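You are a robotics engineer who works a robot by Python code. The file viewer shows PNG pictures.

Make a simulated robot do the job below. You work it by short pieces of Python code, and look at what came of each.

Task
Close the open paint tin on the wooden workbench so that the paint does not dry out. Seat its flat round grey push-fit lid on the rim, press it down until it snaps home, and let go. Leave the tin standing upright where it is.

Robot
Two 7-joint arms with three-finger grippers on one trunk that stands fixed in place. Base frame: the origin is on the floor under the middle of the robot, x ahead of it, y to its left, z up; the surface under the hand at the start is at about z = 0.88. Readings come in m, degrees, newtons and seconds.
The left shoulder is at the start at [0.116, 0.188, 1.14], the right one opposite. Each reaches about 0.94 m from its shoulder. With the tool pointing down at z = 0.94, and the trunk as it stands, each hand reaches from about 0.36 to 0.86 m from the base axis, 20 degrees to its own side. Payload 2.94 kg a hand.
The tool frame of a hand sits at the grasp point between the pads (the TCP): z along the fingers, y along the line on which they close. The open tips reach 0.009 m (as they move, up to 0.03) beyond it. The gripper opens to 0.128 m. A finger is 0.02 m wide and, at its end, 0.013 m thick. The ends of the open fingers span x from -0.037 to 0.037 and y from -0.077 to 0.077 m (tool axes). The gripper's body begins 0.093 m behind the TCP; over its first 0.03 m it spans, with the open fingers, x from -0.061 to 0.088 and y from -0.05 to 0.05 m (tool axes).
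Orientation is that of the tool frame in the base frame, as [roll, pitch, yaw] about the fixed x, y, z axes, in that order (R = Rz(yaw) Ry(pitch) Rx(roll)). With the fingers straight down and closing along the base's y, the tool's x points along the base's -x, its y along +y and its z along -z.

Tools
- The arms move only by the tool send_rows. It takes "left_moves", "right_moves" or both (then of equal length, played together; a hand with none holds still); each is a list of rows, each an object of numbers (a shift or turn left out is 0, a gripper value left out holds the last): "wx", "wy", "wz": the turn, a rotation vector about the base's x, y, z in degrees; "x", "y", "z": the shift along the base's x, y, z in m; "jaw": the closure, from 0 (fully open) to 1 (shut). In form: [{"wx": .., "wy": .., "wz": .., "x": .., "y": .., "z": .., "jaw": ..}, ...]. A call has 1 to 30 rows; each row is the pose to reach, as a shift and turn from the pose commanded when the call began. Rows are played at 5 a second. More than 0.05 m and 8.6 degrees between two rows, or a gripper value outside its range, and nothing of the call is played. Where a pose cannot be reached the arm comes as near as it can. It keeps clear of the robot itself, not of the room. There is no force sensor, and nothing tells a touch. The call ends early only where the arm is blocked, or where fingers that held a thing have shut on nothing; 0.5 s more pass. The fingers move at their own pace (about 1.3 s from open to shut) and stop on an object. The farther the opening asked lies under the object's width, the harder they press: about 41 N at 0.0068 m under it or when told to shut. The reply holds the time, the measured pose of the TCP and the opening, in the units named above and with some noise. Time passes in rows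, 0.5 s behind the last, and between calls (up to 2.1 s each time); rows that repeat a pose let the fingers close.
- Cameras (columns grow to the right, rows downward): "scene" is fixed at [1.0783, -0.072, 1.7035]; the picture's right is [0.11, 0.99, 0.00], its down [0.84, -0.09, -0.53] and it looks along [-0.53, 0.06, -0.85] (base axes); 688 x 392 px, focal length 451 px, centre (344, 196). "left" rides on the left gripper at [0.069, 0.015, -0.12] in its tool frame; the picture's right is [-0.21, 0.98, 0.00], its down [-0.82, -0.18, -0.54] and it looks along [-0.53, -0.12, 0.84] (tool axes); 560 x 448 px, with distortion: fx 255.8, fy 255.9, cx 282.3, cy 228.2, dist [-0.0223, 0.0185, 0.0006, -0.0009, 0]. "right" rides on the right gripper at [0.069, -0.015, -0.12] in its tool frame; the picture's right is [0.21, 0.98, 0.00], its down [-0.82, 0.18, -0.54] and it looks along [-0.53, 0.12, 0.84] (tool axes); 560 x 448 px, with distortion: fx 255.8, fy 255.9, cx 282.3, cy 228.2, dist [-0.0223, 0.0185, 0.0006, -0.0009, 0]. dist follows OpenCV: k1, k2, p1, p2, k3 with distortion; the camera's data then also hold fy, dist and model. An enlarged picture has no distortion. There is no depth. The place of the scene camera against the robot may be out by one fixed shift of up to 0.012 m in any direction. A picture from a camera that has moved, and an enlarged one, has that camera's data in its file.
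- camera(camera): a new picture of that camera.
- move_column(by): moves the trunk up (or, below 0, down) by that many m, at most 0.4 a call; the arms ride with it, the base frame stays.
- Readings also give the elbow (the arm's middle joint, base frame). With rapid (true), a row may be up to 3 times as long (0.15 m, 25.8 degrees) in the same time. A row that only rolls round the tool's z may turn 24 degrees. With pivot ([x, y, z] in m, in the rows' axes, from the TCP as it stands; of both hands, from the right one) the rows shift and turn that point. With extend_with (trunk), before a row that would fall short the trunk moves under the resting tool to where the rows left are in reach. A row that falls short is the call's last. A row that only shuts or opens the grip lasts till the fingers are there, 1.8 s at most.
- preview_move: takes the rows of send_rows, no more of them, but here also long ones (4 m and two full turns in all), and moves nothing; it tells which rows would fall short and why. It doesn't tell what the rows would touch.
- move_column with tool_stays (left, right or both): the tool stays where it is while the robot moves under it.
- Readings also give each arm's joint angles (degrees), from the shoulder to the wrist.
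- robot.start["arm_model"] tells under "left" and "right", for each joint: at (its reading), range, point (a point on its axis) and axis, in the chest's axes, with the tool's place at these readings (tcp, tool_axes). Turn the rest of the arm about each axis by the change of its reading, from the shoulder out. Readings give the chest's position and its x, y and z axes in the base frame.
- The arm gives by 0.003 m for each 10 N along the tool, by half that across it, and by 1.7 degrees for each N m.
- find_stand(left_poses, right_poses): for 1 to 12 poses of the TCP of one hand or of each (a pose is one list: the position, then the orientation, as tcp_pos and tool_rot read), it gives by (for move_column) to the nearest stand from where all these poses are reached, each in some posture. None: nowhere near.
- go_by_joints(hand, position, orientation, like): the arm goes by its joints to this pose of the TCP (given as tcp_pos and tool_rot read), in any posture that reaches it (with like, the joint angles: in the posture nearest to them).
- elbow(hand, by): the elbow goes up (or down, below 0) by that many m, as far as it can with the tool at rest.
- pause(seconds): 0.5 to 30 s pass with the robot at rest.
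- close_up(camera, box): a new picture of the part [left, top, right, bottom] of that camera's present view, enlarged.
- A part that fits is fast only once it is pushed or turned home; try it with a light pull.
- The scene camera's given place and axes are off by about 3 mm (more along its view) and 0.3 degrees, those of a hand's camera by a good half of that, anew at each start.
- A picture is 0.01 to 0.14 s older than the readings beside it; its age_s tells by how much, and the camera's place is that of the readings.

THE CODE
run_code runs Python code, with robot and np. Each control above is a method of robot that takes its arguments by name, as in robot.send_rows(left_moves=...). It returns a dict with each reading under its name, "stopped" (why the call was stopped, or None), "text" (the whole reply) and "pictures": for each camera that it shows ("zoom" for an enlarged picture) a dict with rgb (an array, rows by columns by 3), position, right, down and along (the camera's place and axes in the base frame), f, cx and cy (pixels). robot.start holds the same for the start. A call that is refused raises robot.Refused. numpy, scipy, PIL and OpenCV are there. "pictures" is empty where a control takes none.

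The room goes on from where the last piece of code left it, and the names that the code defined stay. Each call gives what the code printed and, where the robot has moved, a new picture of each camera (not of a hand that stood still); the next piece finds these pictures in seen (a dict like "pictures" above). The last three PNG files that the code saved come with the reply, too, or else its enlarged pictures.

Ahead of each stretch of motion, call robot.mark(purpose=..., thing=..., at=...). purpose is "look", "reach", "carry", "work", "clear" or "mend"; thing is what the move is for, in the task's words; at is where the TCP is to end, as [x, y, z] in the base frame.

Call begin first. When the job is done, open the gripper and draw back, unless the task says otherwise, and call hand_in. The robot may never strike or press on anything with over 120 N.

Request:
begin()

```text
The code runs in /workdir/runs/start0.
time_s: 0.0
left_tcp_pos: [0.5201, 0.2203, 1.1875]
left_tool_rot: [-179.9, 0.0, 180.0]
left_gripper_width: 0.1279
left_joint angles: [137.2, 82.8, -64.7, 100.5, 116.3, -115.2, 56.2]
left_elbow: [0.3277, 0.451, 1.2685]
right_tcp_pos: [0.4195, -0.2509, 1.1876]
right_tool_rot: [179.9, 0.1, -180.0]
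right_gripper_width: 0.1283
right_joint angles: [138.8, 96.3, -61.1, 116.7, -53.4, 115.2, -118.0]
right_elbow: [0.2582, -0.5004, 1.2656]
trunk travel left (down, up): [-0.333, 0.214]
chest position: [0.067, -0.0009, 1.1281]
chest axes: [[0.8396, 0.0, -0.5432], [0.0, 1.0, 0.0], [0.5432, 0.0, 0.8396]]
at 0 s; pictures: scene, right, left
```

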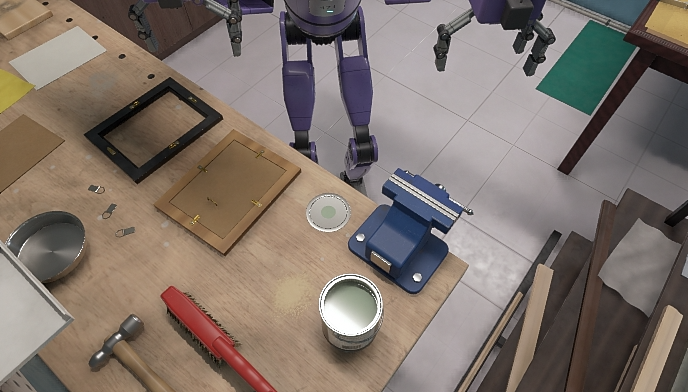

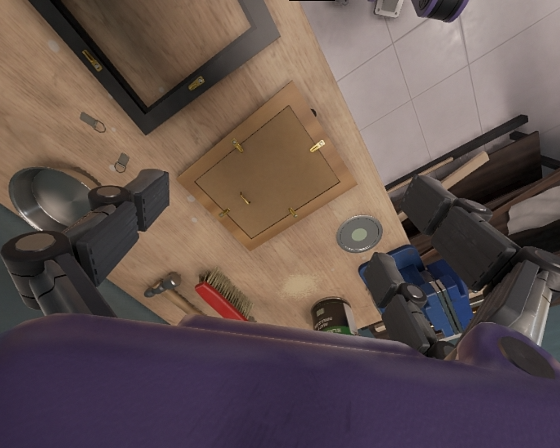

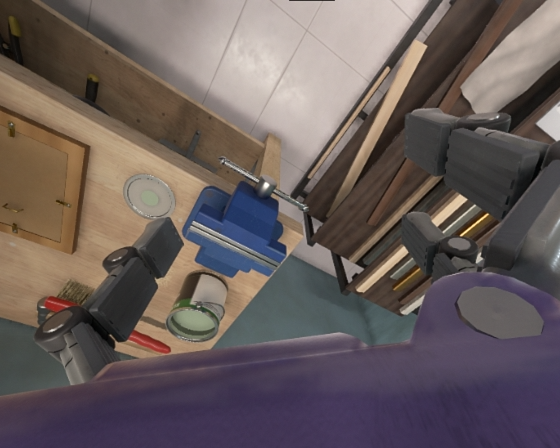

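```python
import json
from PIL import Image
print(robot.start.keys())
print(robot.start['text'])
print(robot.start['arm_model'])
for k,p in robot.start['pictures'].items():
    print(k,{a:b for a,b in p.items() if a!='rgb'})
z1=robot.close_up(camera='scene',box=[295,185,365,240])
z2=robot.close_up(camera='scene',box=[300,262,400,362])
z3=robot.close_up(camera='scene',box=[270,150,490,370])
for z in (z1,z2,z3):
    print({a:b for a,b in z['pictures']['zoom'].items() if a!='rgb'}, z['pictures']['zoom']['rgb'].shape)
```

```text
dict_keys(['stopped', 'text', 'time_s', 'left_tcp_pos', 'left_tool_rot', 'left_gripper_width', 'left_joint angles', 'left_elbow', 'right_tcp_pos', 'right_tool_rot', 'right_gripper_width', 'right_joint angles', 'right_elbow', 'trunk travel left (down, up)', 'chest position', 'chest axes', 'pictures', 'arm_model'])
time_s: 0.0
left_tcp_pos: [0.5201, 0.2203, 1.1875]
left_tool_rot: [-179.9, 0.0, 180.0]
left_gripper_width: 0.1279
left_joint angles: [137.2, 82.8, -64.7, 100.5, 116.3, -115.2, 56.2]
left_elbow: [0.3277, 0.451, 1.2685]
right_tcp_pos: [0.4195, -0.2509, 1.1876]
right_tool_rot: [179.9, 0.1, -180.0]
right_gripper_width: 0.1283
right_joint angles: [138.8, 96.3, -61.1, 116.7, -53.4, 115.2, -118.0]
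right_elbow: [0.2582, -0.5004, 1.2656]
trunk travel left (down, up): [-0.333, 0.214]
chest position: [0.067, -0.0009, 1.1281]
chest axes: [[0.8396, 0.0, -0.5432], [0.0, 1.0, 0.0], [0.5432, 0.0, 0.8396]]
{'left': {'at': [137.2, 82.84, -64.73, 100.48, 116.28, -115.17, 56.22], 'range': [[-66.0, 170.0], [-23.0, 147.0], [-147.0, 147.0], [2.0, 144.0], [-164.0, 164.0], [-115.0, 115.0], [-172.0, 172.0]], 'point': [[0.02, 0.1256, 0.0], [0.0347, 0.1875, 0.0357], [0.0652, 0.2728, 0.0967], [0.1443, 0.4524, 0.2622], [0.1749, 0.392, 0.3514], [0.2187, 0.2202, 0.4954], [0.2486, 0.2202, 0.4492]], 'axis': [[0.0, -0.9553, -0.2955], [-0.7337, -0.2008, 0.6491], [-0.2801, -0.781, -0.5582], [0.9278, -0.0709, -0.3664], [-0.1915, 0.7522, -0.6305], [-0.6979, -0.5561, -0.4514], [-0.5432, 0.0002, 0.8396]], 'slides': [False, False, False, False, False, False, False], 'tcp': [0.348, 0.2201, 0.2956], 'tool_axes': [[-0.8396, 0.0, -0.5432], [0.0001, 1.0, -0.0001], [0.5432, -0.0002, -0.8396]]}, 'right': {'at': [138.83, 96.35, -61.12, 116.74, -53.37, 115.16, -117.96], 'range': [[-66.0, 170.0], [-23.0, 147.0], [-147.0, 147.0], [2.0, 144.0], [-164.0, 164.0], [-115.0, 115.0], [-172.0, 172.0]], 'point': [[0.02, -0.1256, 0.0], [0.0342, -0.1874, 0.0361], [0.0477, -0.2853, 0.0826], [0.0856, -0.4999, 0.2183], [0.1054, -0.4328, 0.3058], [0.134, -0.2504, 0.4403], [0.1639, -0.2503, 0.3941]], 'axis': [[0.0, -0.9553, 0.2955], [0.7527, -0.1945, -0.6289], [0.1238, -0.8965, 0.4255], [-0.9714, -0.0219, 0.2365], [0.1253, 0.7986, 0.5887], [-0.7415, 0.4696, -0.4792], [0.5434, 0.0012, -0.8395]], 'slides': [False, False, False, False, False, False, False], 'tcp': [0.2633, -0.2501, 0.2405], 'tool_axes': [[-0.8395, 0.0008, -0.5434], [0.0, 1.0, 0.0014], [0.5434, 0.0012, -0.8395]]}}
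scene {'position': array([ 1.0783, -0.072 ,  1.7035]), 'right': array([0.1119, 0.9937, 0.    ]), 'down': array([ 0.84  , -0.0946, -0.5342]), 'along': array([-0.5309,  0.0598, -0.8453]), 'f': 451.1, 'cx': 344.0, 'cy': 196.0, 'age_s': 0.066}
right {'position': array([ 0.3509, -0.2643,  1.3082]), 'right': array([-2.160e-01,  9.764e-01,  5.000e-04]), 'down': array([0.8212, 0.1814, 0.541 ]), 'along': array([ 0.5282,  0.1173, -0.8409]), 'f': 255.8, 'cx': 282.3, 'cy': 228.2, 'fy': 255.9, 'dist': array([-0.0223,  0.0185,  0.0006, -0.0009,  0.    ]), 'model': 'radial', 'age_s': 0.029}
left {'position': array([0.4517, 0.2349, 1.3073]), 'right': array([0.2147, 0.9767, 0.0019]), 'down': array([ 0.8214, -0.1816,  0.5407]), 'along': array([ 0.5284, -0.1145, -0.8413]), 'f': 255.8, 'cx': 282.3, 'cy': 228.2, 'fy': 255.9, 'dist': array([-0.0223,  0.0185,  0.0006, -0.0009,  0.    ]), 'model': 'radial', 'age_s': 0.054}
{'position': array([ 1.0783, -0.072 ,  1.7035]), 'right': array([0.1119, 0.9937, 0.    ]), 'down': array([ 0.84  , -0.0946, -0.5342]), 'along': array([-0.5309,  0.0598, -0.8453]), 'f': 3214.8, 'cx': 443.8, 'cy': 78.4, 'age_s': 0.066} (392, 688, 3)
{'position': array([ 1.0783, -0.072 ,  1.7035]), 'right': array([0.1119, 0.9937, 0.    ]), 'down': array([ 0.84  , -0.0946, -0.5342]), 'along': array([-0.5309,  0.0598, -0.8453]), 'f': 1768.1, 'cx': 320.5, 'cy': -258.7, 'age_s': 0.066} (392, 688, 3)
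{'position': array([ 1.0783, -0.072 ,  1.7035]), 'right': array([0.1119, 0.9937, 0.    ]), 'down': array([ 0.84  , -0.0946, -0.5342]), 'along': array([-0.5309,  0.0598, -0.8453]), 'f': 803.7, 'cx': 279.9, 'cy': 82.0, 'age_s': 0.066} (392, 688, 3)
at 0 s; pictures: 002_zoom.png, 003_zoom.png, 004_zoom.png
```

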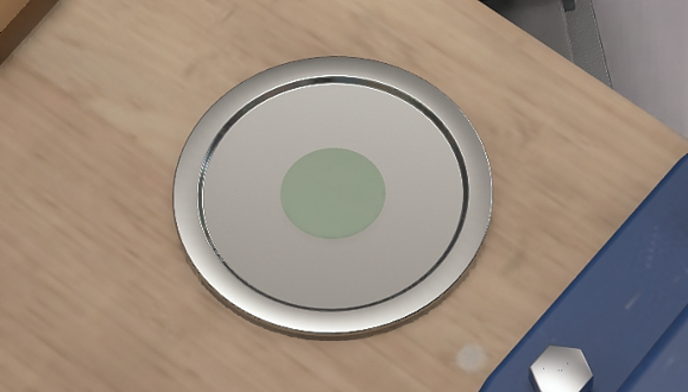

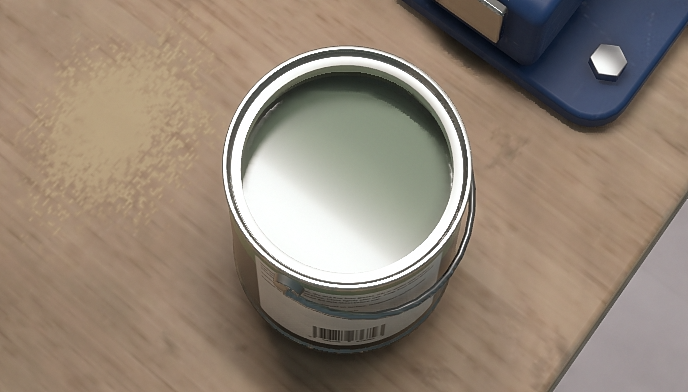

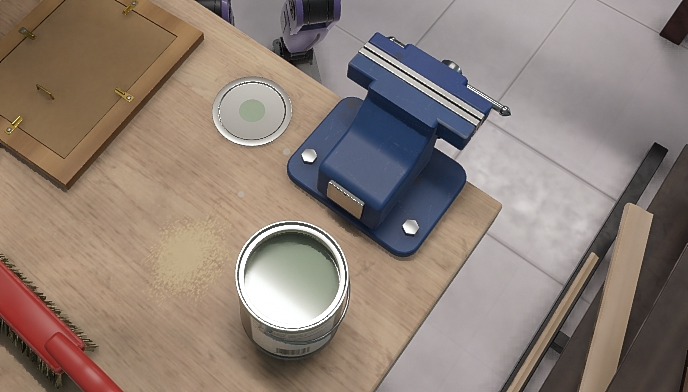

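```python
import os
print(os.listdir('.'))
zr1=robot.close_up(camera='right',box=[325,205,395,262])
zl1=robot.close_up(camera='left',box=[112,165,188,228])
zl2=robot.close_up(camera='left',box=[150,260,245,352])
for z in (zr1,zl1,zl2):
    print({a:b for a,b in z['pictures']['zoom'].items() if a!='rgb'}, z['pictures']['zoom']['rgb'].shape)
```

```text
['now.json', '.link', '.new', '.mark', '.shown', 'printed.txt', 'pics']
{'position': array([ 0.3509, -0.2643,  1.3082]), 'right': array([-2.160e-01,  9.764e-01,  5.000e-04]), 'down': array([0.8212, 0.1814, 0.541 ]), 'along': array([ 0.5282,  0.1173, -0.8409]), 'f': 1991.1, 'cx': -327.6, 'cy': 181.4, 'age_s': 0.029} (445, 560, 3)
{'position': array([0.4517, 0.2349, 1.3073]), 'right': array([0.2147, 0.9767, 0.0019]), 'down': array([ 0.8214, -0.1816,  0.5407]), 'along': array([ 0.5284, -0.1145, -0.8413]), 'f': 1797.7, 'cx': 1213.5, 'cy': 447.1, 'age_s': 0.054} (445, 560, 3)
{'position': array([0.4517, 0.2349, 1.3073]), 'right': array([0.2147, 0.9767, 0.0019]), 'down': array([ 0.8214, -0.1816,  0.5407]), 'along': array([ 0.5284, -0.1145, -0.8413]), 'f': 1231.4, 'cx': 689.4, 'cy': -153.1, 'age_s': 0.054} (445, 560, 3)
at 0 s; pictures: 005_zoom.png, 006_zoom.png, 007_zoom.png
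```

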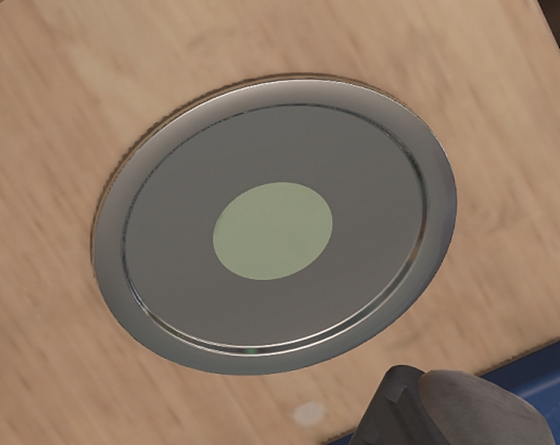

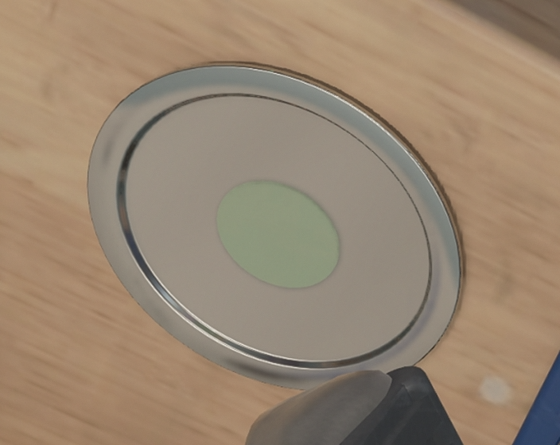

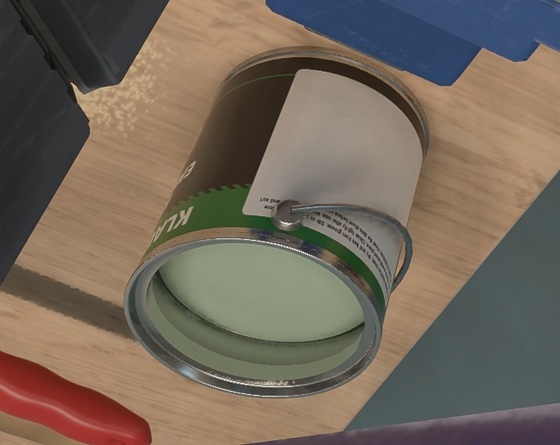

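```python
import cv2
from scipy.optimize import least_squares
from scipy.spatial.transform import Rotation as Rot
def P(z): return z['pictures']['zoom']
def ray(p,u,v):
    x=(u-p['cx'])/p['f']; y=(v-p['cy'])/p.get('fy',p['f'])
    if 'dist' in p:
        K=np.array([[p['f'],0,p['cx']],[0,p['fy'],p['cy']],[0,0,1]])
        x,y=cv2.undistortPoints(np.array([[[u,v]]],float),K,np.array(p['dist']))[0,0]
    d=np.array(p['along'])+x*np.array(p['right'])+y*np.array(p['down'])
    return np.array(p['position']),d/np.linalg.norm(d)
def proj(p,X):
    X=np.atleast_2d(X)-p['position']
    c=np.stack([X@p['right'],X@p['down'],X@p['along']],1)
    if 'dist' in p:
        K=np.array([[p['f'],0,p['cx']],[0,p['fy'],p['cy']],[0,0,1]])
        return cv2.projectPoints(c,np.zeros(3),np.zeros(3),K,np.array(p['dist']))[0][:,0]
    return np.stack([p['cx']+p['f']*c[:,0]/c[:,2],p['cy']+p['f']*c[:,1]/c[:,2]],1)
def tri(obs):
    A=np.zeros((3,3));b=np.zeros(3);R=[]
    for p,u,v in obs:
        o,d=ray(p,u,v);M=np.eye(3)-np.outer(d,d);A+=M;b+=M@o;R.append((o,M))
    X=np.linalg.solve(A,b)
    return X,[np.round(M@(X-o),4) for o,M in R]
def onz(p,u,v,z):
    o,d=ray(p,u,v);return o+d*(z-o[2])/d[2]
print(tri([(P(z1),333,193),(P(zr1),272.5,231),(P(zl1),278.5,234)]))
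print(tri([(P(zr1),272.5,231),(P(zl1),278.5,234)]))
print('spot',tri([(P(z1),470,357),(P(zr1),309,413),(P(zl1),495,390)]))
print('spot',tri([(P(zr1),309,413),(P(zl1),495,390)]))
print(os.listdir('pics'))
def up(p,name,box=None,s=2):
    im=Image.fromarray(p['rgb'])
    if box: im=im.crop(box)
    im.resize((im.width*s,im.height*s),Image.LANCZOS).save(name)
up(P(z1),'a.png',(150,30,520,360),3)
up(P(z2),'b.png',(200,30,500,370),3)
up(P(zl2),'c.png',(100,20,450,420),3)
```

```text
(array([ 0.60032518, -0.04944167,  0.88177281]), [array([ 0.0015,  0.0015, -0.0008]), array([0.0001, 0.0003, 0.0002]), array([-0.0015, -0.0018,  0.0006])])
(array([ 0.60202415, -0.04861094,  0.87940673]), [array([ 0.0004, -0.0001,  0.0002]), array([-0.0004,  0.0001, -0.0002])])
spot (array([ 0.65738993, -0.0154104 ,  0.87945367]), [array([ 0.0013,  0.0015, -0.0006]), array([0.0004, 0.0003, 0.0005]), array([-0.0018, -0.0017,  0.0001])])
spot (array([ 0.65925387, -0.01452979,  0.87721756]), [array([ 0.0007, -0.0001,  0.0004]), array([-0.0007,  0.0001, -0.0004])])
['001_scene.png', '001_right.png', '007_zoom.json', '004_zoom.png', '000_scene.png', '003_zoom.json', '005_zoom.png', '000_left.json', '001_right.json', '000_left.png', '002_zoom.json', '000_scene.json', '007_zoom.png', '000_right.png', '001_left.png', '001_left.json', '006_zoom.json', '006_zoom.png', '004_zoom.json', '003_zoom.png', '002_zoom.png', '005_zoom.json', '001_scene.json', '000_right.json']
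at 0 s; pictures: a.png, b.png, c.png
```

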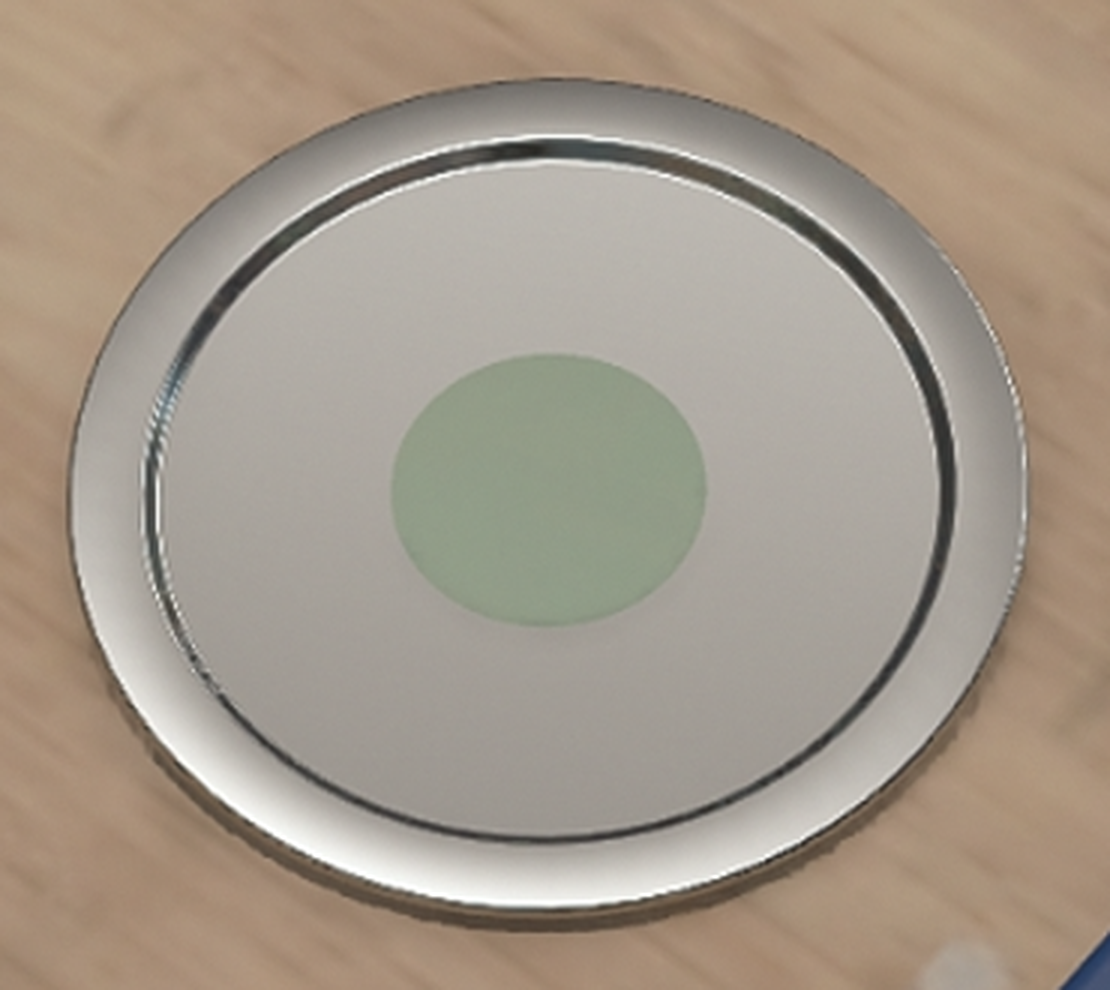

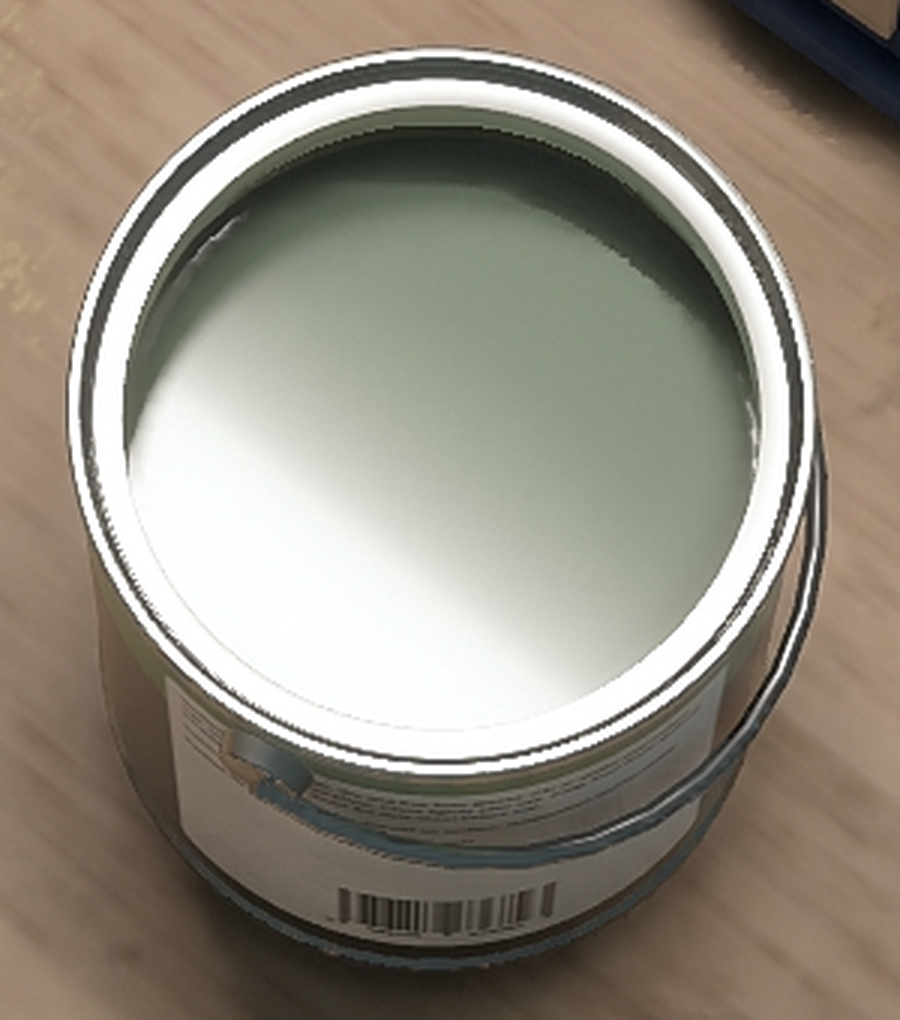

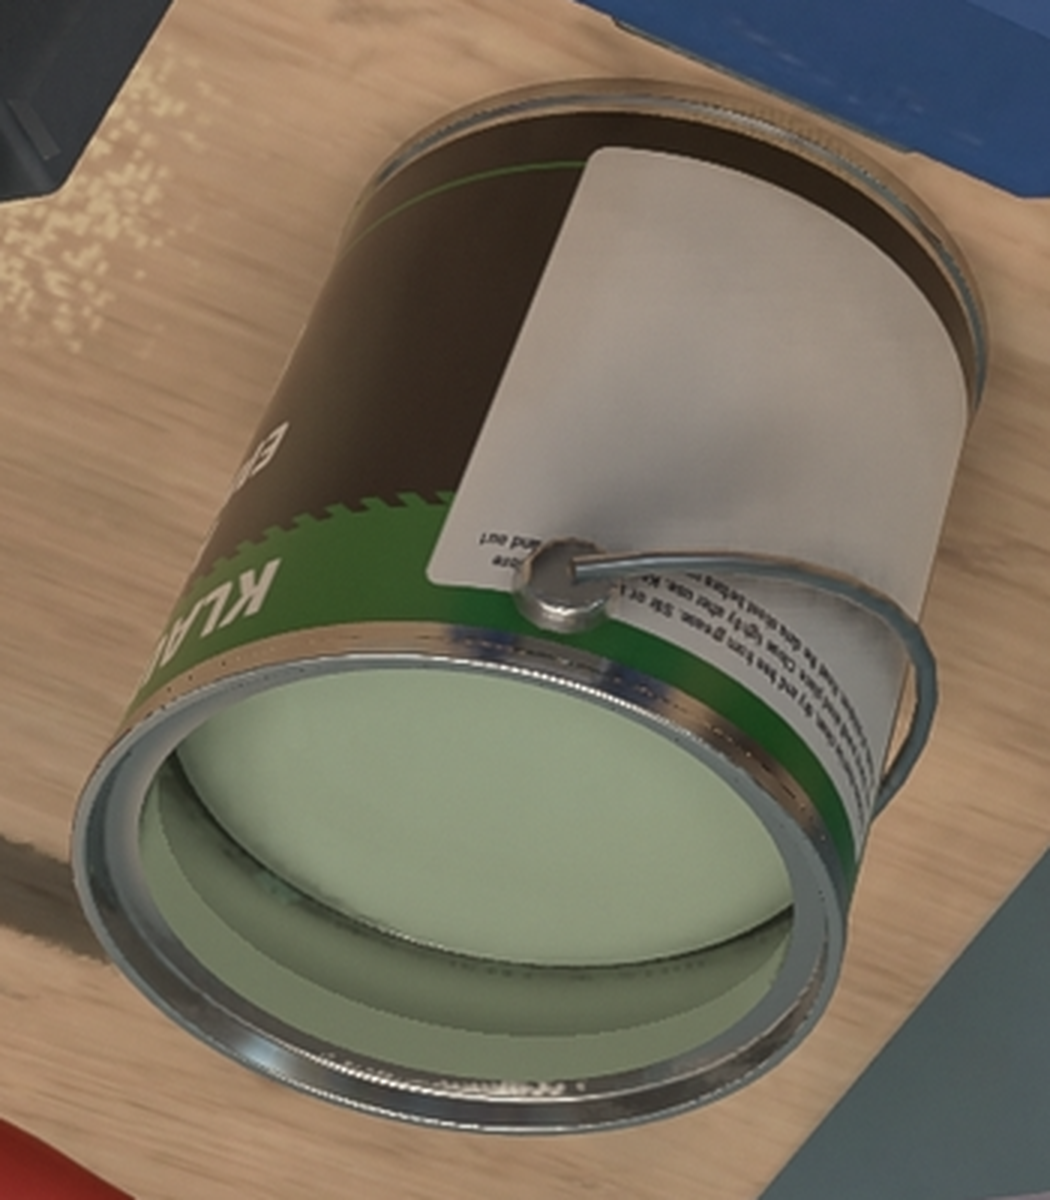

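```python
def circ(c,r,n=360):
    t=np.linspace(0,2*np.pi,n,endpoint=False)
    return np.stack([c[0]+r*np.cos(t),c[1]+r*np.sin(t),np.full(n,c[2])],1)
def fitc(obs,x0,fixz=None,fixr=None):
    def res(x):
        z=x[2] if fixz is None else fixz
        r=x[3] if fixr is None else fixr
        out=[]
        for p,pts in obs:
            for u,v in pts:
                X=onz(p,u,v,z); out.append(np.hypot(X[0]-x[0],X[1]-x[1])-r)
        return np.array(out)
    s=least_squares(res,x0,x_scale=1e-3)
    return np.round(s.x,4),np.round(np.std(s.fun),5)
def shifted(p,d):
    q=dict(p);q['position']=p['position']+np.array(d);return q
def cv(pts,off,s): return [(off[0]+u/s,off[1]+v/s) for u,v in pts]
SH=[0.0025,0.0023,-0.0014]
lid_s=cv([(68,510),(1029,480),(550,77),(550,912),(200,212),(900,207),(860,800),(230,815)],(150,30),3)
lid_r=[(93,257),(457,200),(300,79),(248,375),(180,107),(410,111),(400,315),(130,332)]
lid_l=[(87,188),(461,272),(215,65),(130,94),(360,106),(140,305),(240,375),(440,340)]
print('lid',fitc([(shifted(P(z1),SH),lid_s),(P(zr1),lid_r),(P(zl1),lid_l)],[.6,-.05,.885,.047]))
print('lid',fitc([(P(zr1),lid_r),(P(zl1),lid_l)],[.6,-.05,.885,.047]))
tin_s=cv([(66,400),(817,400),(442,45),(442,777),(180,146),(700,141),(700,672),(180,670)],(200,30),3)
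tin_l=cv([(72,850),(560,1135),(846,930),(400,655),(200,1022),(750,1080),(160,720),(700,738)],(100,20),3)
print('tin',fitc([(shifted(P(z2),SH),tin_s),(P(zl2),tin_l)],[.83,-.03,1.0,.05]))
tin_si=cv([(124,410),(761,410),(442,105),(442,730),(215,197),(670,197),(670,638)],(200,30),3)
tin_li=cv([(137,830),(530,1083),(795,915),(250,988),(700,1050)],(100,20),3)
print('tin in',fitc([(shifted(P(z2),SH),tin_si),(P(zl2),tin_li)],[.83,-.03,1.0,.05]))
tin_sb=cv([(442,970),(250,912),(640,890)],(200,30),3)
tin_lb=cv([(620,88),(400,160),(850,160),(985,340)],(100,20),3)
print('tin bottom',fitc([(shifted(P(z2),SH),tin_sb),(P(zl2),tin_lb)],[.83,-.03,.878,.05],fixz=.878))
a=robot.close_up(camera='scene',box=[420,0,570,90])
b=robot.close_up(camera='scene',box=[110,0,260,90])
c=robot.close_up(camera='right',box=[290,270,380,345])
```

```text
lid (array([ 0.6014, -0.0488,  0.8811,  0.047 ]), np.float64(0.00079))
lid (array([ 0.6021, -0.0489,  0.8801,  0.047 ]), np.float64(0.00066))
tin (array([ 0.8392, -0.0311,  0.9885,  0.0515]), np.float64(0.00078))
tin in (array([ 0.8394, -0.0311,  0.9848,  0.0443]), np.float64(0.00067))
tin bottom (array([ 0.8404, -0.0319,  0.8969,  0.0498]), np.float64(0.00064))
at 0 s; pictures: 008_zoom.png, 009_zoom.png, 010_zoom.png
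```

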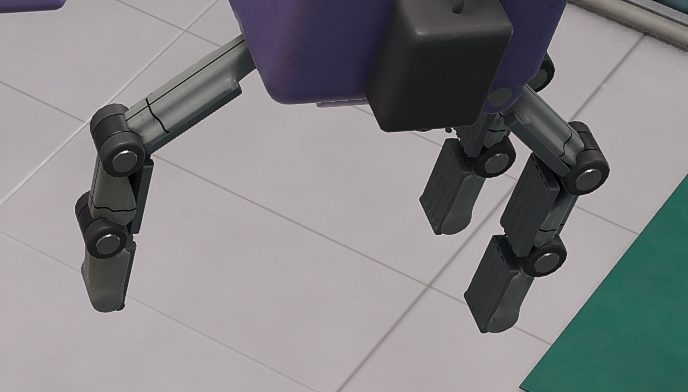

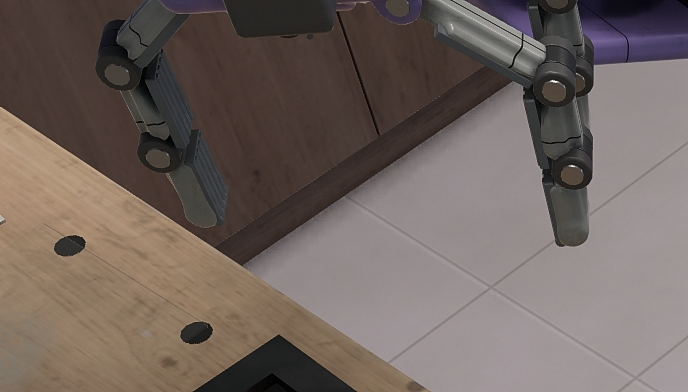

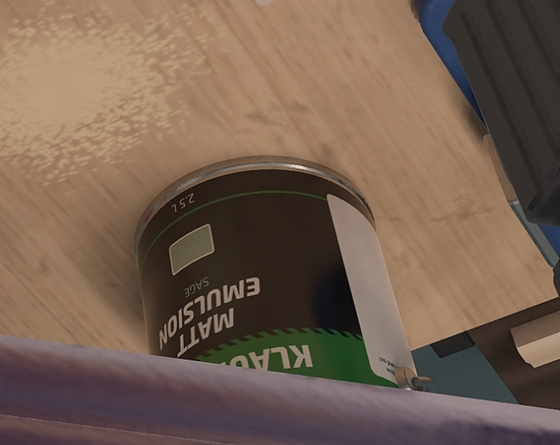

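```python
S=shifted(robot.start['pictures']['scene'],SH); Z3=shifted(P(z3),SH); Z1=shifted(P(z1),SH)
print('vice base edge',onz(Z1,480,392,.888),onz(Z1,688,155,.888))
print('bench edge',onz(Z1,478,0,.878),onz(Z1,688,148,.878))
print('frame edge',onz(Z3,204,40,.88),onz(Z3,68,190,.88))
L0=robot.start['pictures']['left']
print('vice jaw',tri([(Z3,368,47),(L0,192,226)]),tri([(Z3,482,122),(L0,277,267)]))
for yaw in (-150,-135,-120,180):
    poses=[[0.602,-0.049,0.90,180,0,yaw],[0.602,-0.049,1.05,180,0,yaw],[0.839,-0.031,1.07,180,0,yaw],[0.839,-0.031,0.985,180,0,yaw]]
    try: print(yaw,robot.find_stand(right_poses=poses)['text'])
    except Exception as e: print(e)
p0=np.array(robot.start['right_tcp_pos'])
def row(d,wz=0,jaw=None,wx=0,wy=0):
    r=dict(x=float(d[0]),y=float(d[1]),z=float(d[2]),wx=float(wx),wy=float(wy),wz=float(wz))
    if jaw is not None: r['jaw']=float(jaw)
    return r
for wz in (45,30):
    pts=[[0.602,-0.049,0.98],[0.602,-0.049,0.90],[0.602,-0.049,1.03],[0.839,-0.031,1.06],[0.839,-0.031,0.985]]
    print(robot.preview_move(right_moves=[row(np.array(p)-p0,wz) for p in pts])['text'])
```

```text
vice base edge [ 0.67466293 -0.01367222  0.888     ] [0.60413563 0.05651789 0.888     ]
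bench edge [0.53600771 0.00226465 0.878     ] [0.5958664  0.05843984 0.878     ]
frame edge [ 0.49205777 -0.09896753  0.88      ] [ 0.67962628 -0.26234829  0.88      ]
vice jaw (array([0.61030152, 0.07464135, 1.00752372]), [array([-0.0011, -0.0018,  0.0004]), array([ 0.0011,  0.0018, -0.0004])]) (array([0.71132978, 0.1721717 , 1.00454317]), [array([-0.0008, -0.002 , -0.0003]), array([0.0008, 0.002 , 0.0003])])
-150 by: None
-135 by: None
-120 by: None
180 by: None
right hand would fall short: row 4, 5 (row 4: joint 7 at its end (1 is at the shoulder); short by 0.152 m and 0.0 degrees; no clear posture reaches the last pose from here; it does with the tool turned by [21.0, -21.0, 0.0] degrees about the base axes; with extend_with the robot looks for a place from which the rows are in reach)
right hand would fall short: row 4, 5 (row 4: joint 7 at its end (1 is at the shoulder); short by 0.088 m and 0.0 degrees; no clear posture reaches the last pose from here; it does with the tool turned by [15.0, -26.0, 0.0] degrees about the base axes; with extend_with the robot looks for a place from which the rows are in reach)
at 0 s; pictures: scene
```

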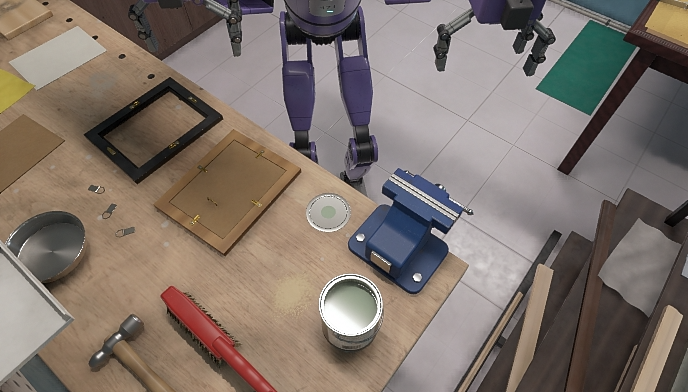

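```python
for hand in ('right','left'):
  for z in (0.99,1.01,1.03,1.05):
    out=[]
    for yaw in (90,120,150,180,-150,-120,-90,0):
        r=robot.find_stand(**{hand+'_poses':[[0.839,-0.031,z,180,0,yaw]]})
        out.append((yaw,r.get('by')))
    print(hand,z,out)
AM=robot.start['arm_model']
def fk(hand,q,cp,ca,pts=False):
    m=AM[hand];R=np.eye(3);t=np.zeros(3);PP=[]
    for i in range(7):
        ax=np.array(m['axis'][i]);ax/=np.linalg.norm(ax);pt=np.array(m['point'][i])
        PP.append(R@pt+t)
        Ri=Rot.from_rotvec(ax*np.radians(q[i]-m['at'][i])).as_matrix()
        t=t+R@(pt-Ri@pt);R=R@Ri
    C=np.array(ca).T
    p=C@(R@np.array(m['tcp'])+t)+cp
    Rt=C@R@np.array(m['tool_axes']).T
    if pts: return p,Rt,[C@x+cp for x in PP]
    return p,Rt
cp=np.array(robot.start['chest position']);ca=robot.start['chest axes']
p,Rt,PP=fk('right',robot.start['right_joint angles'],cp,ca,True)
print(p,Rt.round(3));print(np.round(PP,3))
```

```text
right 0.99 [(90, None), (120, None), (150, None), (180, None), (-150, None), (-120, None), (-90, None), (0, None)]
right 1.01 [(90, None), (120, None), (150, None), (180, None), (-150, None), (-120, None), (-90, None), (0, None)]
right 1.03 [(90, None), (120, None), (150, None), (180, None), (-150, None), (-120, None), (-90, None), (0, None)]
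right 1.05 [(90, None), (120, None), (150, None), (180, None), (-150, None), (-120, None), (-90, None), (0, None)]
left 0.99 [(90, None), (120, None), (150, None), (180, None), (-150, None), (-120, None), (-90, None), (0, None)]
left 1.01 [(90, None), (120, None), (150, None), (180, None), (-150, None), (-120, None), (-90, None), (0, None)]
left 1.03 [(90, None), (120, None), (150, None), (180, None), (-150, None), (-120, None), (-90, None), (0, None)]
left 1.05 [(90, None), (120, None), (150, None), (180, None), (-150, None), (-120, None), (-90, None), (0, None)]
[ 0.41892286 -0.25099639  1.18701117] [[-1.     0.    -0.   ]
 [ 0.     1.     0.001]
 [ 0.     0.001 -1.   ]]
[[ 0.084 -0.126  1.117]
 [ 0.115 -0.188  1.14 ]
 [ 0.152 -0.286  1.172]
 [ 0.258 -0.501  1.265]
 [ 0.322 -0.434  1.328]
 [ 0.419 -0.251  1.425]
 [ 0.419 -0.251  1.37 ]]
at 0 s; pictures: scene
```

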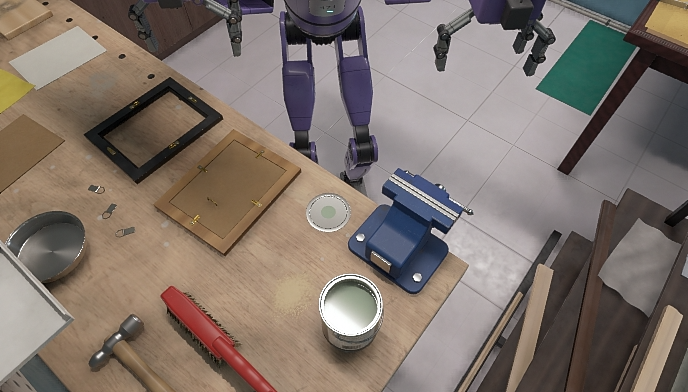

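```python
R0=np.diag([-1.,1,-1])
def Rtool(az,tilt,spin=0):
    # hand turned az about z; fingers lean forward (away along az) by tilt about the closing axis
    return Rot.from_euler('z',az,degrees=True).as_matrix()@Rot.from_euler('y',-tilt,degrees=True).as_matrix()@R0@Rot.from_euler('z',spin,degrees=True).as_matrix()
def rpy(R): return list(Rot.from_matrix(R).as_euler('xyz',degrees=True))
def ik(hand,p,R,cp,ca,q0,w=1e-4):
    rg=np.array(AM[hand]['range'])
    def res(q):
        pp,RR=fk(hand,q,cp,ca)
        return np.r_[pp-p,0.3*Rot.from_matrix(RR@R.T).as_rotvec(),w*np.radians(q-q0)]
    q0=np.clip(q0,rg[:,0]+.01,rg[:,1]-.01)
    s=least_squares(res,q0,bounds=(rg[:,0],rg[:,1]))
    return s.x.round(1),round(np.linalg.norm(s.fun[:6]),4)
print(Rtool(10,20).round(3))
for hand,az in (('right',12),('left',-16)):
  for tilt in (0,5,10,15,20,25,30):
    R=Rtool(az,tilt)
    r=robot.find_stand(**{hand+'_poses':[[0.835,-0.031,z]+rpy(R) for z in (1.0,1.04)]})
    print(hand,tilt,r.get('by'),ik(hand,np.array([0.835,-0.031,1.03]),R,cp,ca,np.array(robot.start[hand+'_joint angles'])))
for x in (0.76,0.78,0.80,0.81,0.82,0.83):
    print(x,robot.find_stand(right_poses=[[x,-0.031,1.01,180,0,180]]).get('by'))
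```

```text
[[-0.925 -0.174  0.337]
 [-0.163  0.985  0.059]
 [-0.342  0.    -0.94 ]]
right 0 None (array([ 133.1,   23.3,  -75.7,   13.7,  -88.9,   95.9, -172. ]), np.float64(0.0356))
right 5 None (array([ 133.2,   23.5,  -76. ,   14.1,  -89. ,   92.9, -172. ]), np.float64(0.0194))
right 10 None (array([ 133.2,   23.8,  -76.3,   14.5,  -89.1,   89.8, -172. ]), np.float64(0.0032))
right 15 None (array([ 132.6,   34. ,  -82.5,   35.7,  -84.5,   83.2, -161.1]), np.float64(0.0))
right 20 0.0 (array([ 131.2,   39.7,  -81.4,   48. ,  -88.3,   78.3, -154.2]), np.float64(0.0))
right 25 0.0 (array([ 130. ,   43.9,  -80.6,   57.1,  -92.5,   73.8, -148.6]), np.float64(0.0))
right 30 0.0 (array([ 128.6,   47.2,  -80. ,   64.7,  -97.3,   69.7, -143.4]), np.float64(0.0))
left 0 None (array([135.1,  17.6, -83.2,  10.2,  99.1, -93.6,   6.1]), np.float64(0.047))
left 5 None (array([135.2,  17.6, -83.7,  10.2,  99.2, -90.6,   6.1]), np.float64(0.0308))
left 10 None (array([135.2,  17.5, -84.3,  10.2,  99.4, -87.4,   6.1]), np.float64(0.0145))
left 15 None (array([134.2,  21.8, -81.2,  19.4,  95.4, -84. ,  11. ]), np.float64(0.0))
left 20 None (array([132.1,  31.2, -79.6,  39.5,  91.1, -78.7,  21.9]), np.float64(0.0))
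left 25 0.0 (array([130.6,  36.2, -78.9,  50.5,  86.9, -74.2,  28.4]), np.float64(0.0))
left 30 0.0 (array([129.2,  40. , -78.4,  59. ,  82.3, -70. ,  34. ]), np.float64(0.0))
0.76 None
0.78 None
0.8 None
0.81 None
0.82 None
0.83 None
at 0 s; pictures: scene
```

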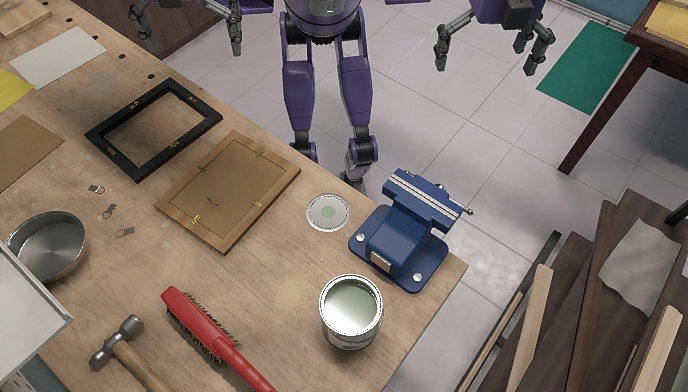

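```python
import time
t0=time.time()
def maxx(hand,y,z,R,lo,hi,n=7):
    best=None
    for i in range(n):
        m=(lo+hi)/2
        b=robot.find_stand(**{hand+'_poses':[[m,y,z]+rpy(R)]}).get('by')
        if b is None: hi=m
        else: lo=m;best=b
    return round(lo,4),best
for az in (-90,-45,0):
    print('vertical',az,maxx('right',-0.031,1.012,Rtool(az,0),0.68,0.86,6),time.time()-t0)
for wz in (-90,-60,-30,0):
    pts=[[0.602,-0.049,1.03],[0.76,-0.031,1.012],[0.80,-0.031,1.012],[0.839,-0.031,1.012]]
    print(wz,robot.preview_move(right_moves=[row(np.array(p)-p0,wz) for p in pts])['text'])
print(time.time()-t0)
```

```text
vertical -90 (0.7531, 0.0) 0.83160400390625
vertical -45 (0.7531, 0.0) 1.6289455890655518
vertical 0 (0.7531, 0.0) 2.462980270385742
-90 right hand would fall short: row 3, 4 (row 3: the arm is stretched; short by 0.008 m and 0.0 degrees; no clear posture reaches the last pose from here; it does with the tool turned by [21.0, -21.0, 0.0] degrees about the base axes; with extend_with the robot looks for a place from which the rows are in reach)
-60 right hand would fall short: row 3, 4 (row 3: the arm is stretched; short by 0.007 m and 0.0 degrees; no clear posture reaches the last pose from here; it does with the tool turned by [15.0, -26.0, 0.0] degrees about the base axes; with extend_with the robot looks for a place from which the rows are in reach)
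-30 right hand would fall short: row 3, 4 (row 3: the arm is stretched; short by 0.007 m and 0.0 degrees; no clear posture reaches the last pose from here; it does with the tool turned by [8.0, -29.0, 0.0] degrees about the base axes; with extend_with the robot looks for a place from which the rows are in reach)
0 right hand would fall short: row 3, 4 (row 3: the arm is stretched; short by 0.007 m and 0.0 degrees; no clear posture reaches the last pose from here; it does with the tool turned by [21.0, -21.0, 0.0] degrees about the base axes; with extend_with the robot looks for a place from which the rows are in reach)
4.765393495559692
at 0 s; pictures: scene
```

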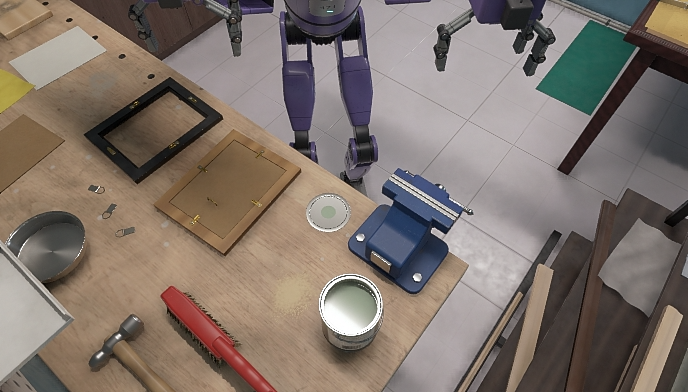

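```python
t0=time.time()
sh=np.array([0.115,-0.188,1.14])
data=[]
for el in (-75,-60,-45,-30,-15,0,15,30,45,60,75):
    R=Rtool(0,90+el)
    d=R[:,2];out=[]
    for r in (0.65,0.66,0.67,0.68,0.70,0.72,0.74,0.77,0.80,0.84,0.88):
        p=sh+d*(r+0.238)
        b=robot.find_stand(right_poses=[list(p)+rpy(R)]).get('by')
        out.append(b);data.append((el,r,b))
        if b is None: break
    print(el,out)
print(time.time()-t0)
```

```text
-75 [-0.1, -0.1, -0.2, -0.2, -0.2, -0.2, -0.2, -0.2, -0.3, -0.3, -0.3]
-60 [-0.1, -0.1, -0.2, -0.2, -0.2, -0.2, -0.2, -0.2, -0.3, -0.3, -0.3]
-45 [-0.1, -0.2, -0.2, -0.2, -0.2, -0.2, -0.2, -0.3, -0.3, -0.3, -0.3]
-30 [-0.2, -0.2, -0.2, -0.2, -0.3, -0.3, -0.3, -0.3, -0.3, -0.3, None]
-15 [-0.3, -0.3, -0.3, -0.3, -0.3, -0.3, -0.3, None]
solution.py:74: UserWarning: Gimbal lock detected. Setting third angle to zero since it is not possible to uniquely determine all angles.
0 [-0.1, -0.1, -0.1, -0.1, None]
15 [0.0, 0.0, None]
30 [0.1, 0.1, 0.1, 0.1, None]
45 [0.2, 0.2, 0.2, 0.2, 0.2, 0.2, None]
60 [0.2, 0.2, 0.2, 0.2, 0.2, 0.2, 0.2, 0.2, None]
75 [0.1, 0.1, 0.2, 0.2, 0.2, 0.2, 0.2, 0.2, 0.2, 0.2, None]
12.529109716415405
at 0 s; pictures: scene
```

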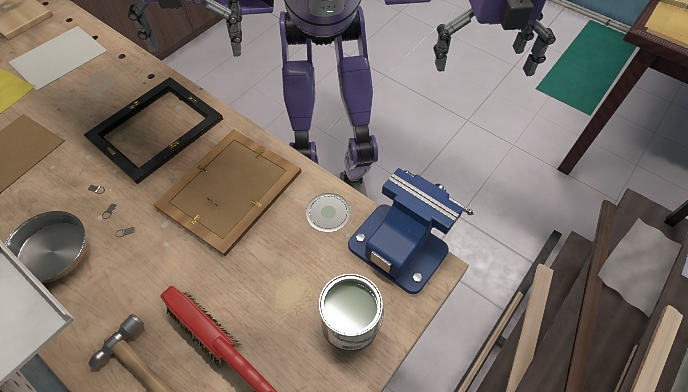

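```python
import warnings; warnings.filterwarnings('ignore')
def forcepose(el,r):
    R=Rtool(0,90+el);return list(sh+R[:,2]*(r+0.238))+rpy(R)
def maxx2(extra,y,z,R,lo,hi,n=7):
    best=None
    for i in range(n):
        m=(lo+hi)/2
        b=robot.find_stand(right_poses=[[m,y,z]+rpy(R)]+extra).get('by')
        if b is None: hi=m
        else: lo=m;best=b
    return round(lo,4),best
t0=time.time()
for ex in ([],[forcepose(-75,.65)],[forcepose(-75,.72)],[forcepose(-75,.84)],[forcepose(75,.65)],[forcepose(75,.74)]):
    print([maxx2(ex,-0.031,z,Rtool(-30,0),0.6,0.86,8) for z in (1.012,0.94)],time.time()-t0)
```

```text
[(0.7554, 0.0), (0.7706, -0.1)] 2.250633478164673
[(0.7554, 0.0), (0.7706, -0.1)] 4.52811861038208
[(0.7503, -0.1), (0.7706, -0.1)] 6.922241687774658
[(0.731, -0.2), (0.7666, -0.2)] 9.259230852127075
[(0.7432, 0.1), (0.7402, 0.1)] 11.588117837905884
[(0.7432, 0.1), (0.7402, 0.1)] 14.023984909057617
at 0 s; pictures: scene
```

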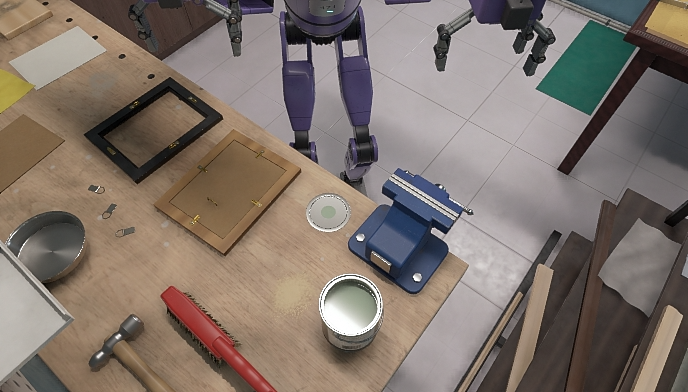

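```python
TIN=np.array([0.8393,-0.0311,0.988]); LID=np.array([0.602,-0.0488,0.8805])
AZL=12.0
def Rlean(az,tilt,azl=AZL):
    ax=np.array([np.sin(np.radians(azl)),-np.cos(np.radians(azl)),0])
    return Rot.from_rotvec(ax*np.radians(tilt)).as_matrix()@Rtool(az,0)
cmd_p=p0.copy(); cmd_R=R0.copy()
def mkrow(p,R,jaw=None):
    w=Rot.from_matrix(R@cmd_R.T).as_rotvec(degrees=True)
    return row(np.array(p)-cmd_p,w[2],jaw,w[0],w[1])
for az in (0,-10):
  for tilt in (9,10,11,12):
    R=Rlean(az,tilt); C=TIN+[0,0,0.047*np.sin(np.radians(tilt))]
    Rh=Rlean(az,tilt+2)
    rows=[mkrow([0.602,-0.049,0.96],Rtool(25,0)),mkrow([0.602,-0.049,0.90],Rtool(25,0)),mkrow([0.63,-0.049,1.03],Rtool(20,0)),
          mkrow(C+[0,0,0.025]-0.023*Rh[:,2],Rh),mkrow(C-0.023*R[:,2],R)]
    print(az,tilt,robot.preview_move(right_moves=rows)['text'][:150])
v1=robot.close_up(camera='scene',box=[340,160,480,300])
v2=robot.close_up(camera='left',box=[170,160,310,290])
```

```text
0 9 right hand would fall short: row 5 (row 5: the arm is stretched; short by 0.025 m and 2.0 degrees; no clear posture reaches the last pose from here; i
0 10 every row is in reach
0 11 every row is in reach
0 12 every row is in reach
-10 9 right hand would fall short: row 5 (row 5: the arm is stretched; short by 0.022 m and 2.0 degrees; no clear posture reaches the last pose from here; i
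-10 10 every row is in reach
-10 11 every row is in reach
-10 12 every row is in reach
at 0 s; pictures: scene, 325_zoom.png, 326_zoom.png
```

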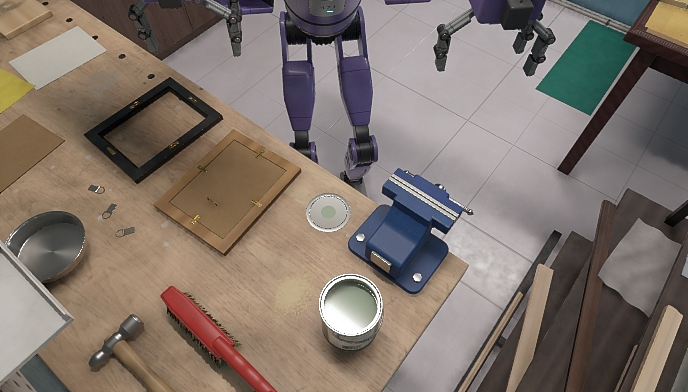

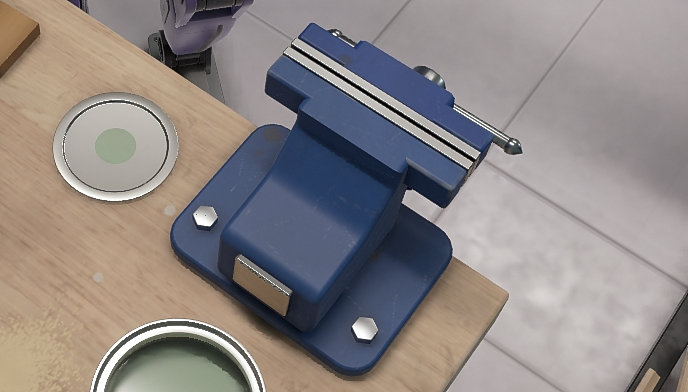

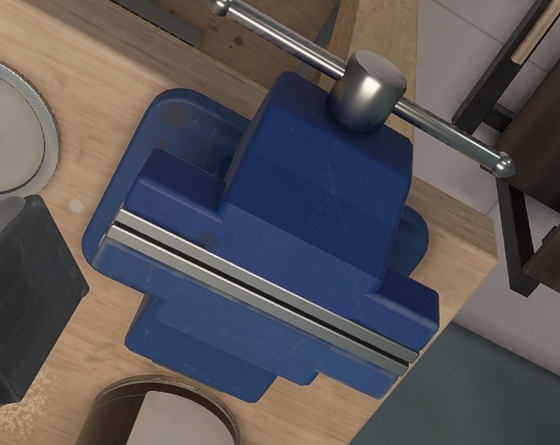

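```python
V1=shifted(P(v1),SH);V2=P(v2)
for n,a,b in (('jaw back corner',(267,72),(93,267)),('jaw steel',(291,45),(116,222)),('jaw front',(311,23),(134,186)),('anvil corner',(222,235),(125,345)),('handle end',(333,32),(213,3))):
    X,e=tri([(V1,*a),(V2,*b)])
    print(n,X.round(3),e[0],[ (Rtool(az,0).T@(X-[.602,-.049,.90])).round(3) for az in (25,35)])
```

```text
jaw back corner [0.628 0.053 1.004] [-0. -0.  0.] [array([-0.067,  0.082, -0.104]), array([-0.08 ,  0.069, -0.104])]
jaw steel [0.609 0.072 1.005] [-0.0001 -0.0002  0.    ] [array([-0.057,  0.107, -0.105]), array([-0.075,  0.095, -0.105])]
jaw front [0.594 0.088 1.008] [-0.0004 -0.0007  0.0001] [array([-0.05 ,  0.128, -0.108]), array([-0.072,  0.117, -0.108])]
anvil corner [0.714 0.013 0.945] [-0.0002 -0.0003  0.0001] [array([-0.128,  0.009, -0.045]), array([-0.128, -0.013, -0.045])]
handle end [0.551 0.12  0.932] [-0.0004 -0.0007  0.0001] [array([-0.025,  0.175, -0.032]), array([-0.055,  0.168, -0.032])]
at 0 s; pictures: none, as the robot has not moved
```

```python
from scipy.spatial.transform import Slerp
from math import comb
def bez(pts,s):
    n=len(pts)-1;return sum(comb(n,i)*s**i*(1-s)**(n-i)*np.array(p,float) for i,p in enumerate(pts))
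def ease(t): t=np.clip(t,0,1);return t*t*(3-2*t)
def slerp(Ra,Rb,s): return Slerp([0,1],Rot.from_matrix([Ra,Rb]))(np.clip(s,0,1)).as_matrix()
def play(poses,preview=False):
    global cmd_p,cmd_R,last
    rows=[mkrow(*p) for p in poses]
    if preview: return robot.preview_move(right_moves=rows)['text']
    last=robot.send_rows(right_moves=rows)
    cmd_p=np.array(poses[-1][0],float);cmd_R=poses[-1][1]
    print(last['text']);print('cmd',cmd_p.round(4),np.round(rpy(cmd_R),1))
    return last
def meas(r): return np.array(r['right_tcp_pos']),Rot.from_euler('xyz',r['right_tool_rot'],degrees=True).as_matrix()
RG=Rtool(30,0)
G=LID-0.0016*RG[:,1]
end=np.array([G[0],G[1],0.925])
N=15;poses=[]
for i in range(1,N+1):
    s=ease(i/N)
    poses.append((bez([cmd_p,[0.55,-0.11,1.14],[end[0],end[1],1.04],end],s),slerp(R0,RG,s/0.8),0.17*min(1,s/0.7)))
print(play(poses,True))
robot.mark(purpose='reach',thing='lid',at=[float(G[0]),float(G[1]),0.902])
r1=play(poses)
```

```text
every row is in reach
time_s: 3.4
left_tcp_pos: [0.5201, 0.2202, 1.1875]
left_tool_rot: [-179.9, 0.0, 180.0]
left_gripper_width: 0.1279
left_joint angles: [137.2, 82.8, -64.7, 100.5, 116.3, -115.2, 56.2]
left_elbow: [0.3277, 0.451, 1.2685]
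right_tcp_pos: [0.6021, -0.0485, 0.9245]
right_tool_rot: [-179.9, 0.0, -149.9]
right_gripper_width: 0.1065
right_joint angles: [117.5, 57.1, -74.0, 98.3, -85.8, 90.2, -142.4]
right_elbow: [0.4453, -0.3438, 1.158]
right joints allow a turn about the tool's z of: [60.0, -30.0]
trunk travel left (down, up): [-0.333, 0.214]
chest position: [0.0671, -0.001, 1.1279]
chest axes: [[0.8395, 0.0, -0.5434], [0.0, 1.0, 0.0001], [0.5434, -0.0001, 0.8395]]
cmd [ 0.6028 -0.0502  0.925 ] [ 180.    0. -150.]
at 3 s; pictures: scene, right
```

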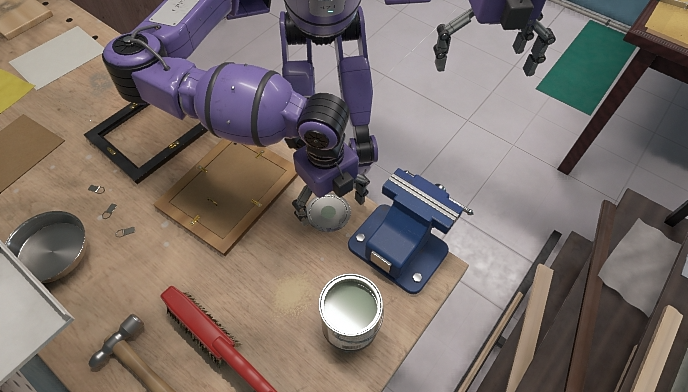

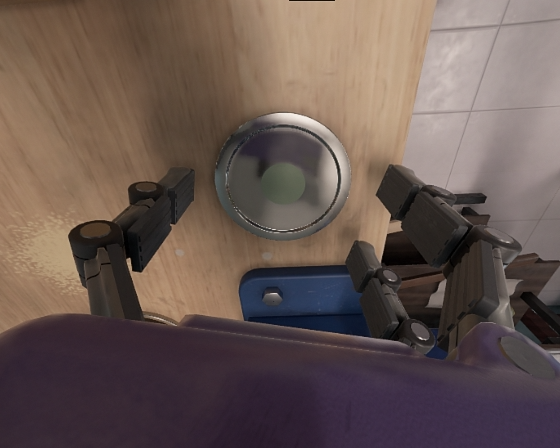

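```python
H1=seen['right']
h1=P(robot.close_up(camera='right',box=[200,105,365,270]))
h1t=P(robot.close_up(camera='right',box=[150,155,230,230]))
h1a=P(robot.close_up(camera='right',box=[335,155,435,280]))
s1=P(robot.close_up(camera='scene',box=[280,175,380,240]))
l1=P(robot.close_up(camera='left',box=[95,150,200,250]))
Image.fromarray(np.hstack([h1['rgb'],l1['rgb']])).resize((1680,668),Image.LANCZOS).save('a.png')
Image.fromarray(np.hstack([h1t['rgb'],h1a['rgb']])).resize((1680,668),Image.LANCZOS).save('b.png')
up(s1,'c.png',None,2)
```

```text
at 3 s; pictures: a.png, b.png, c.png
```

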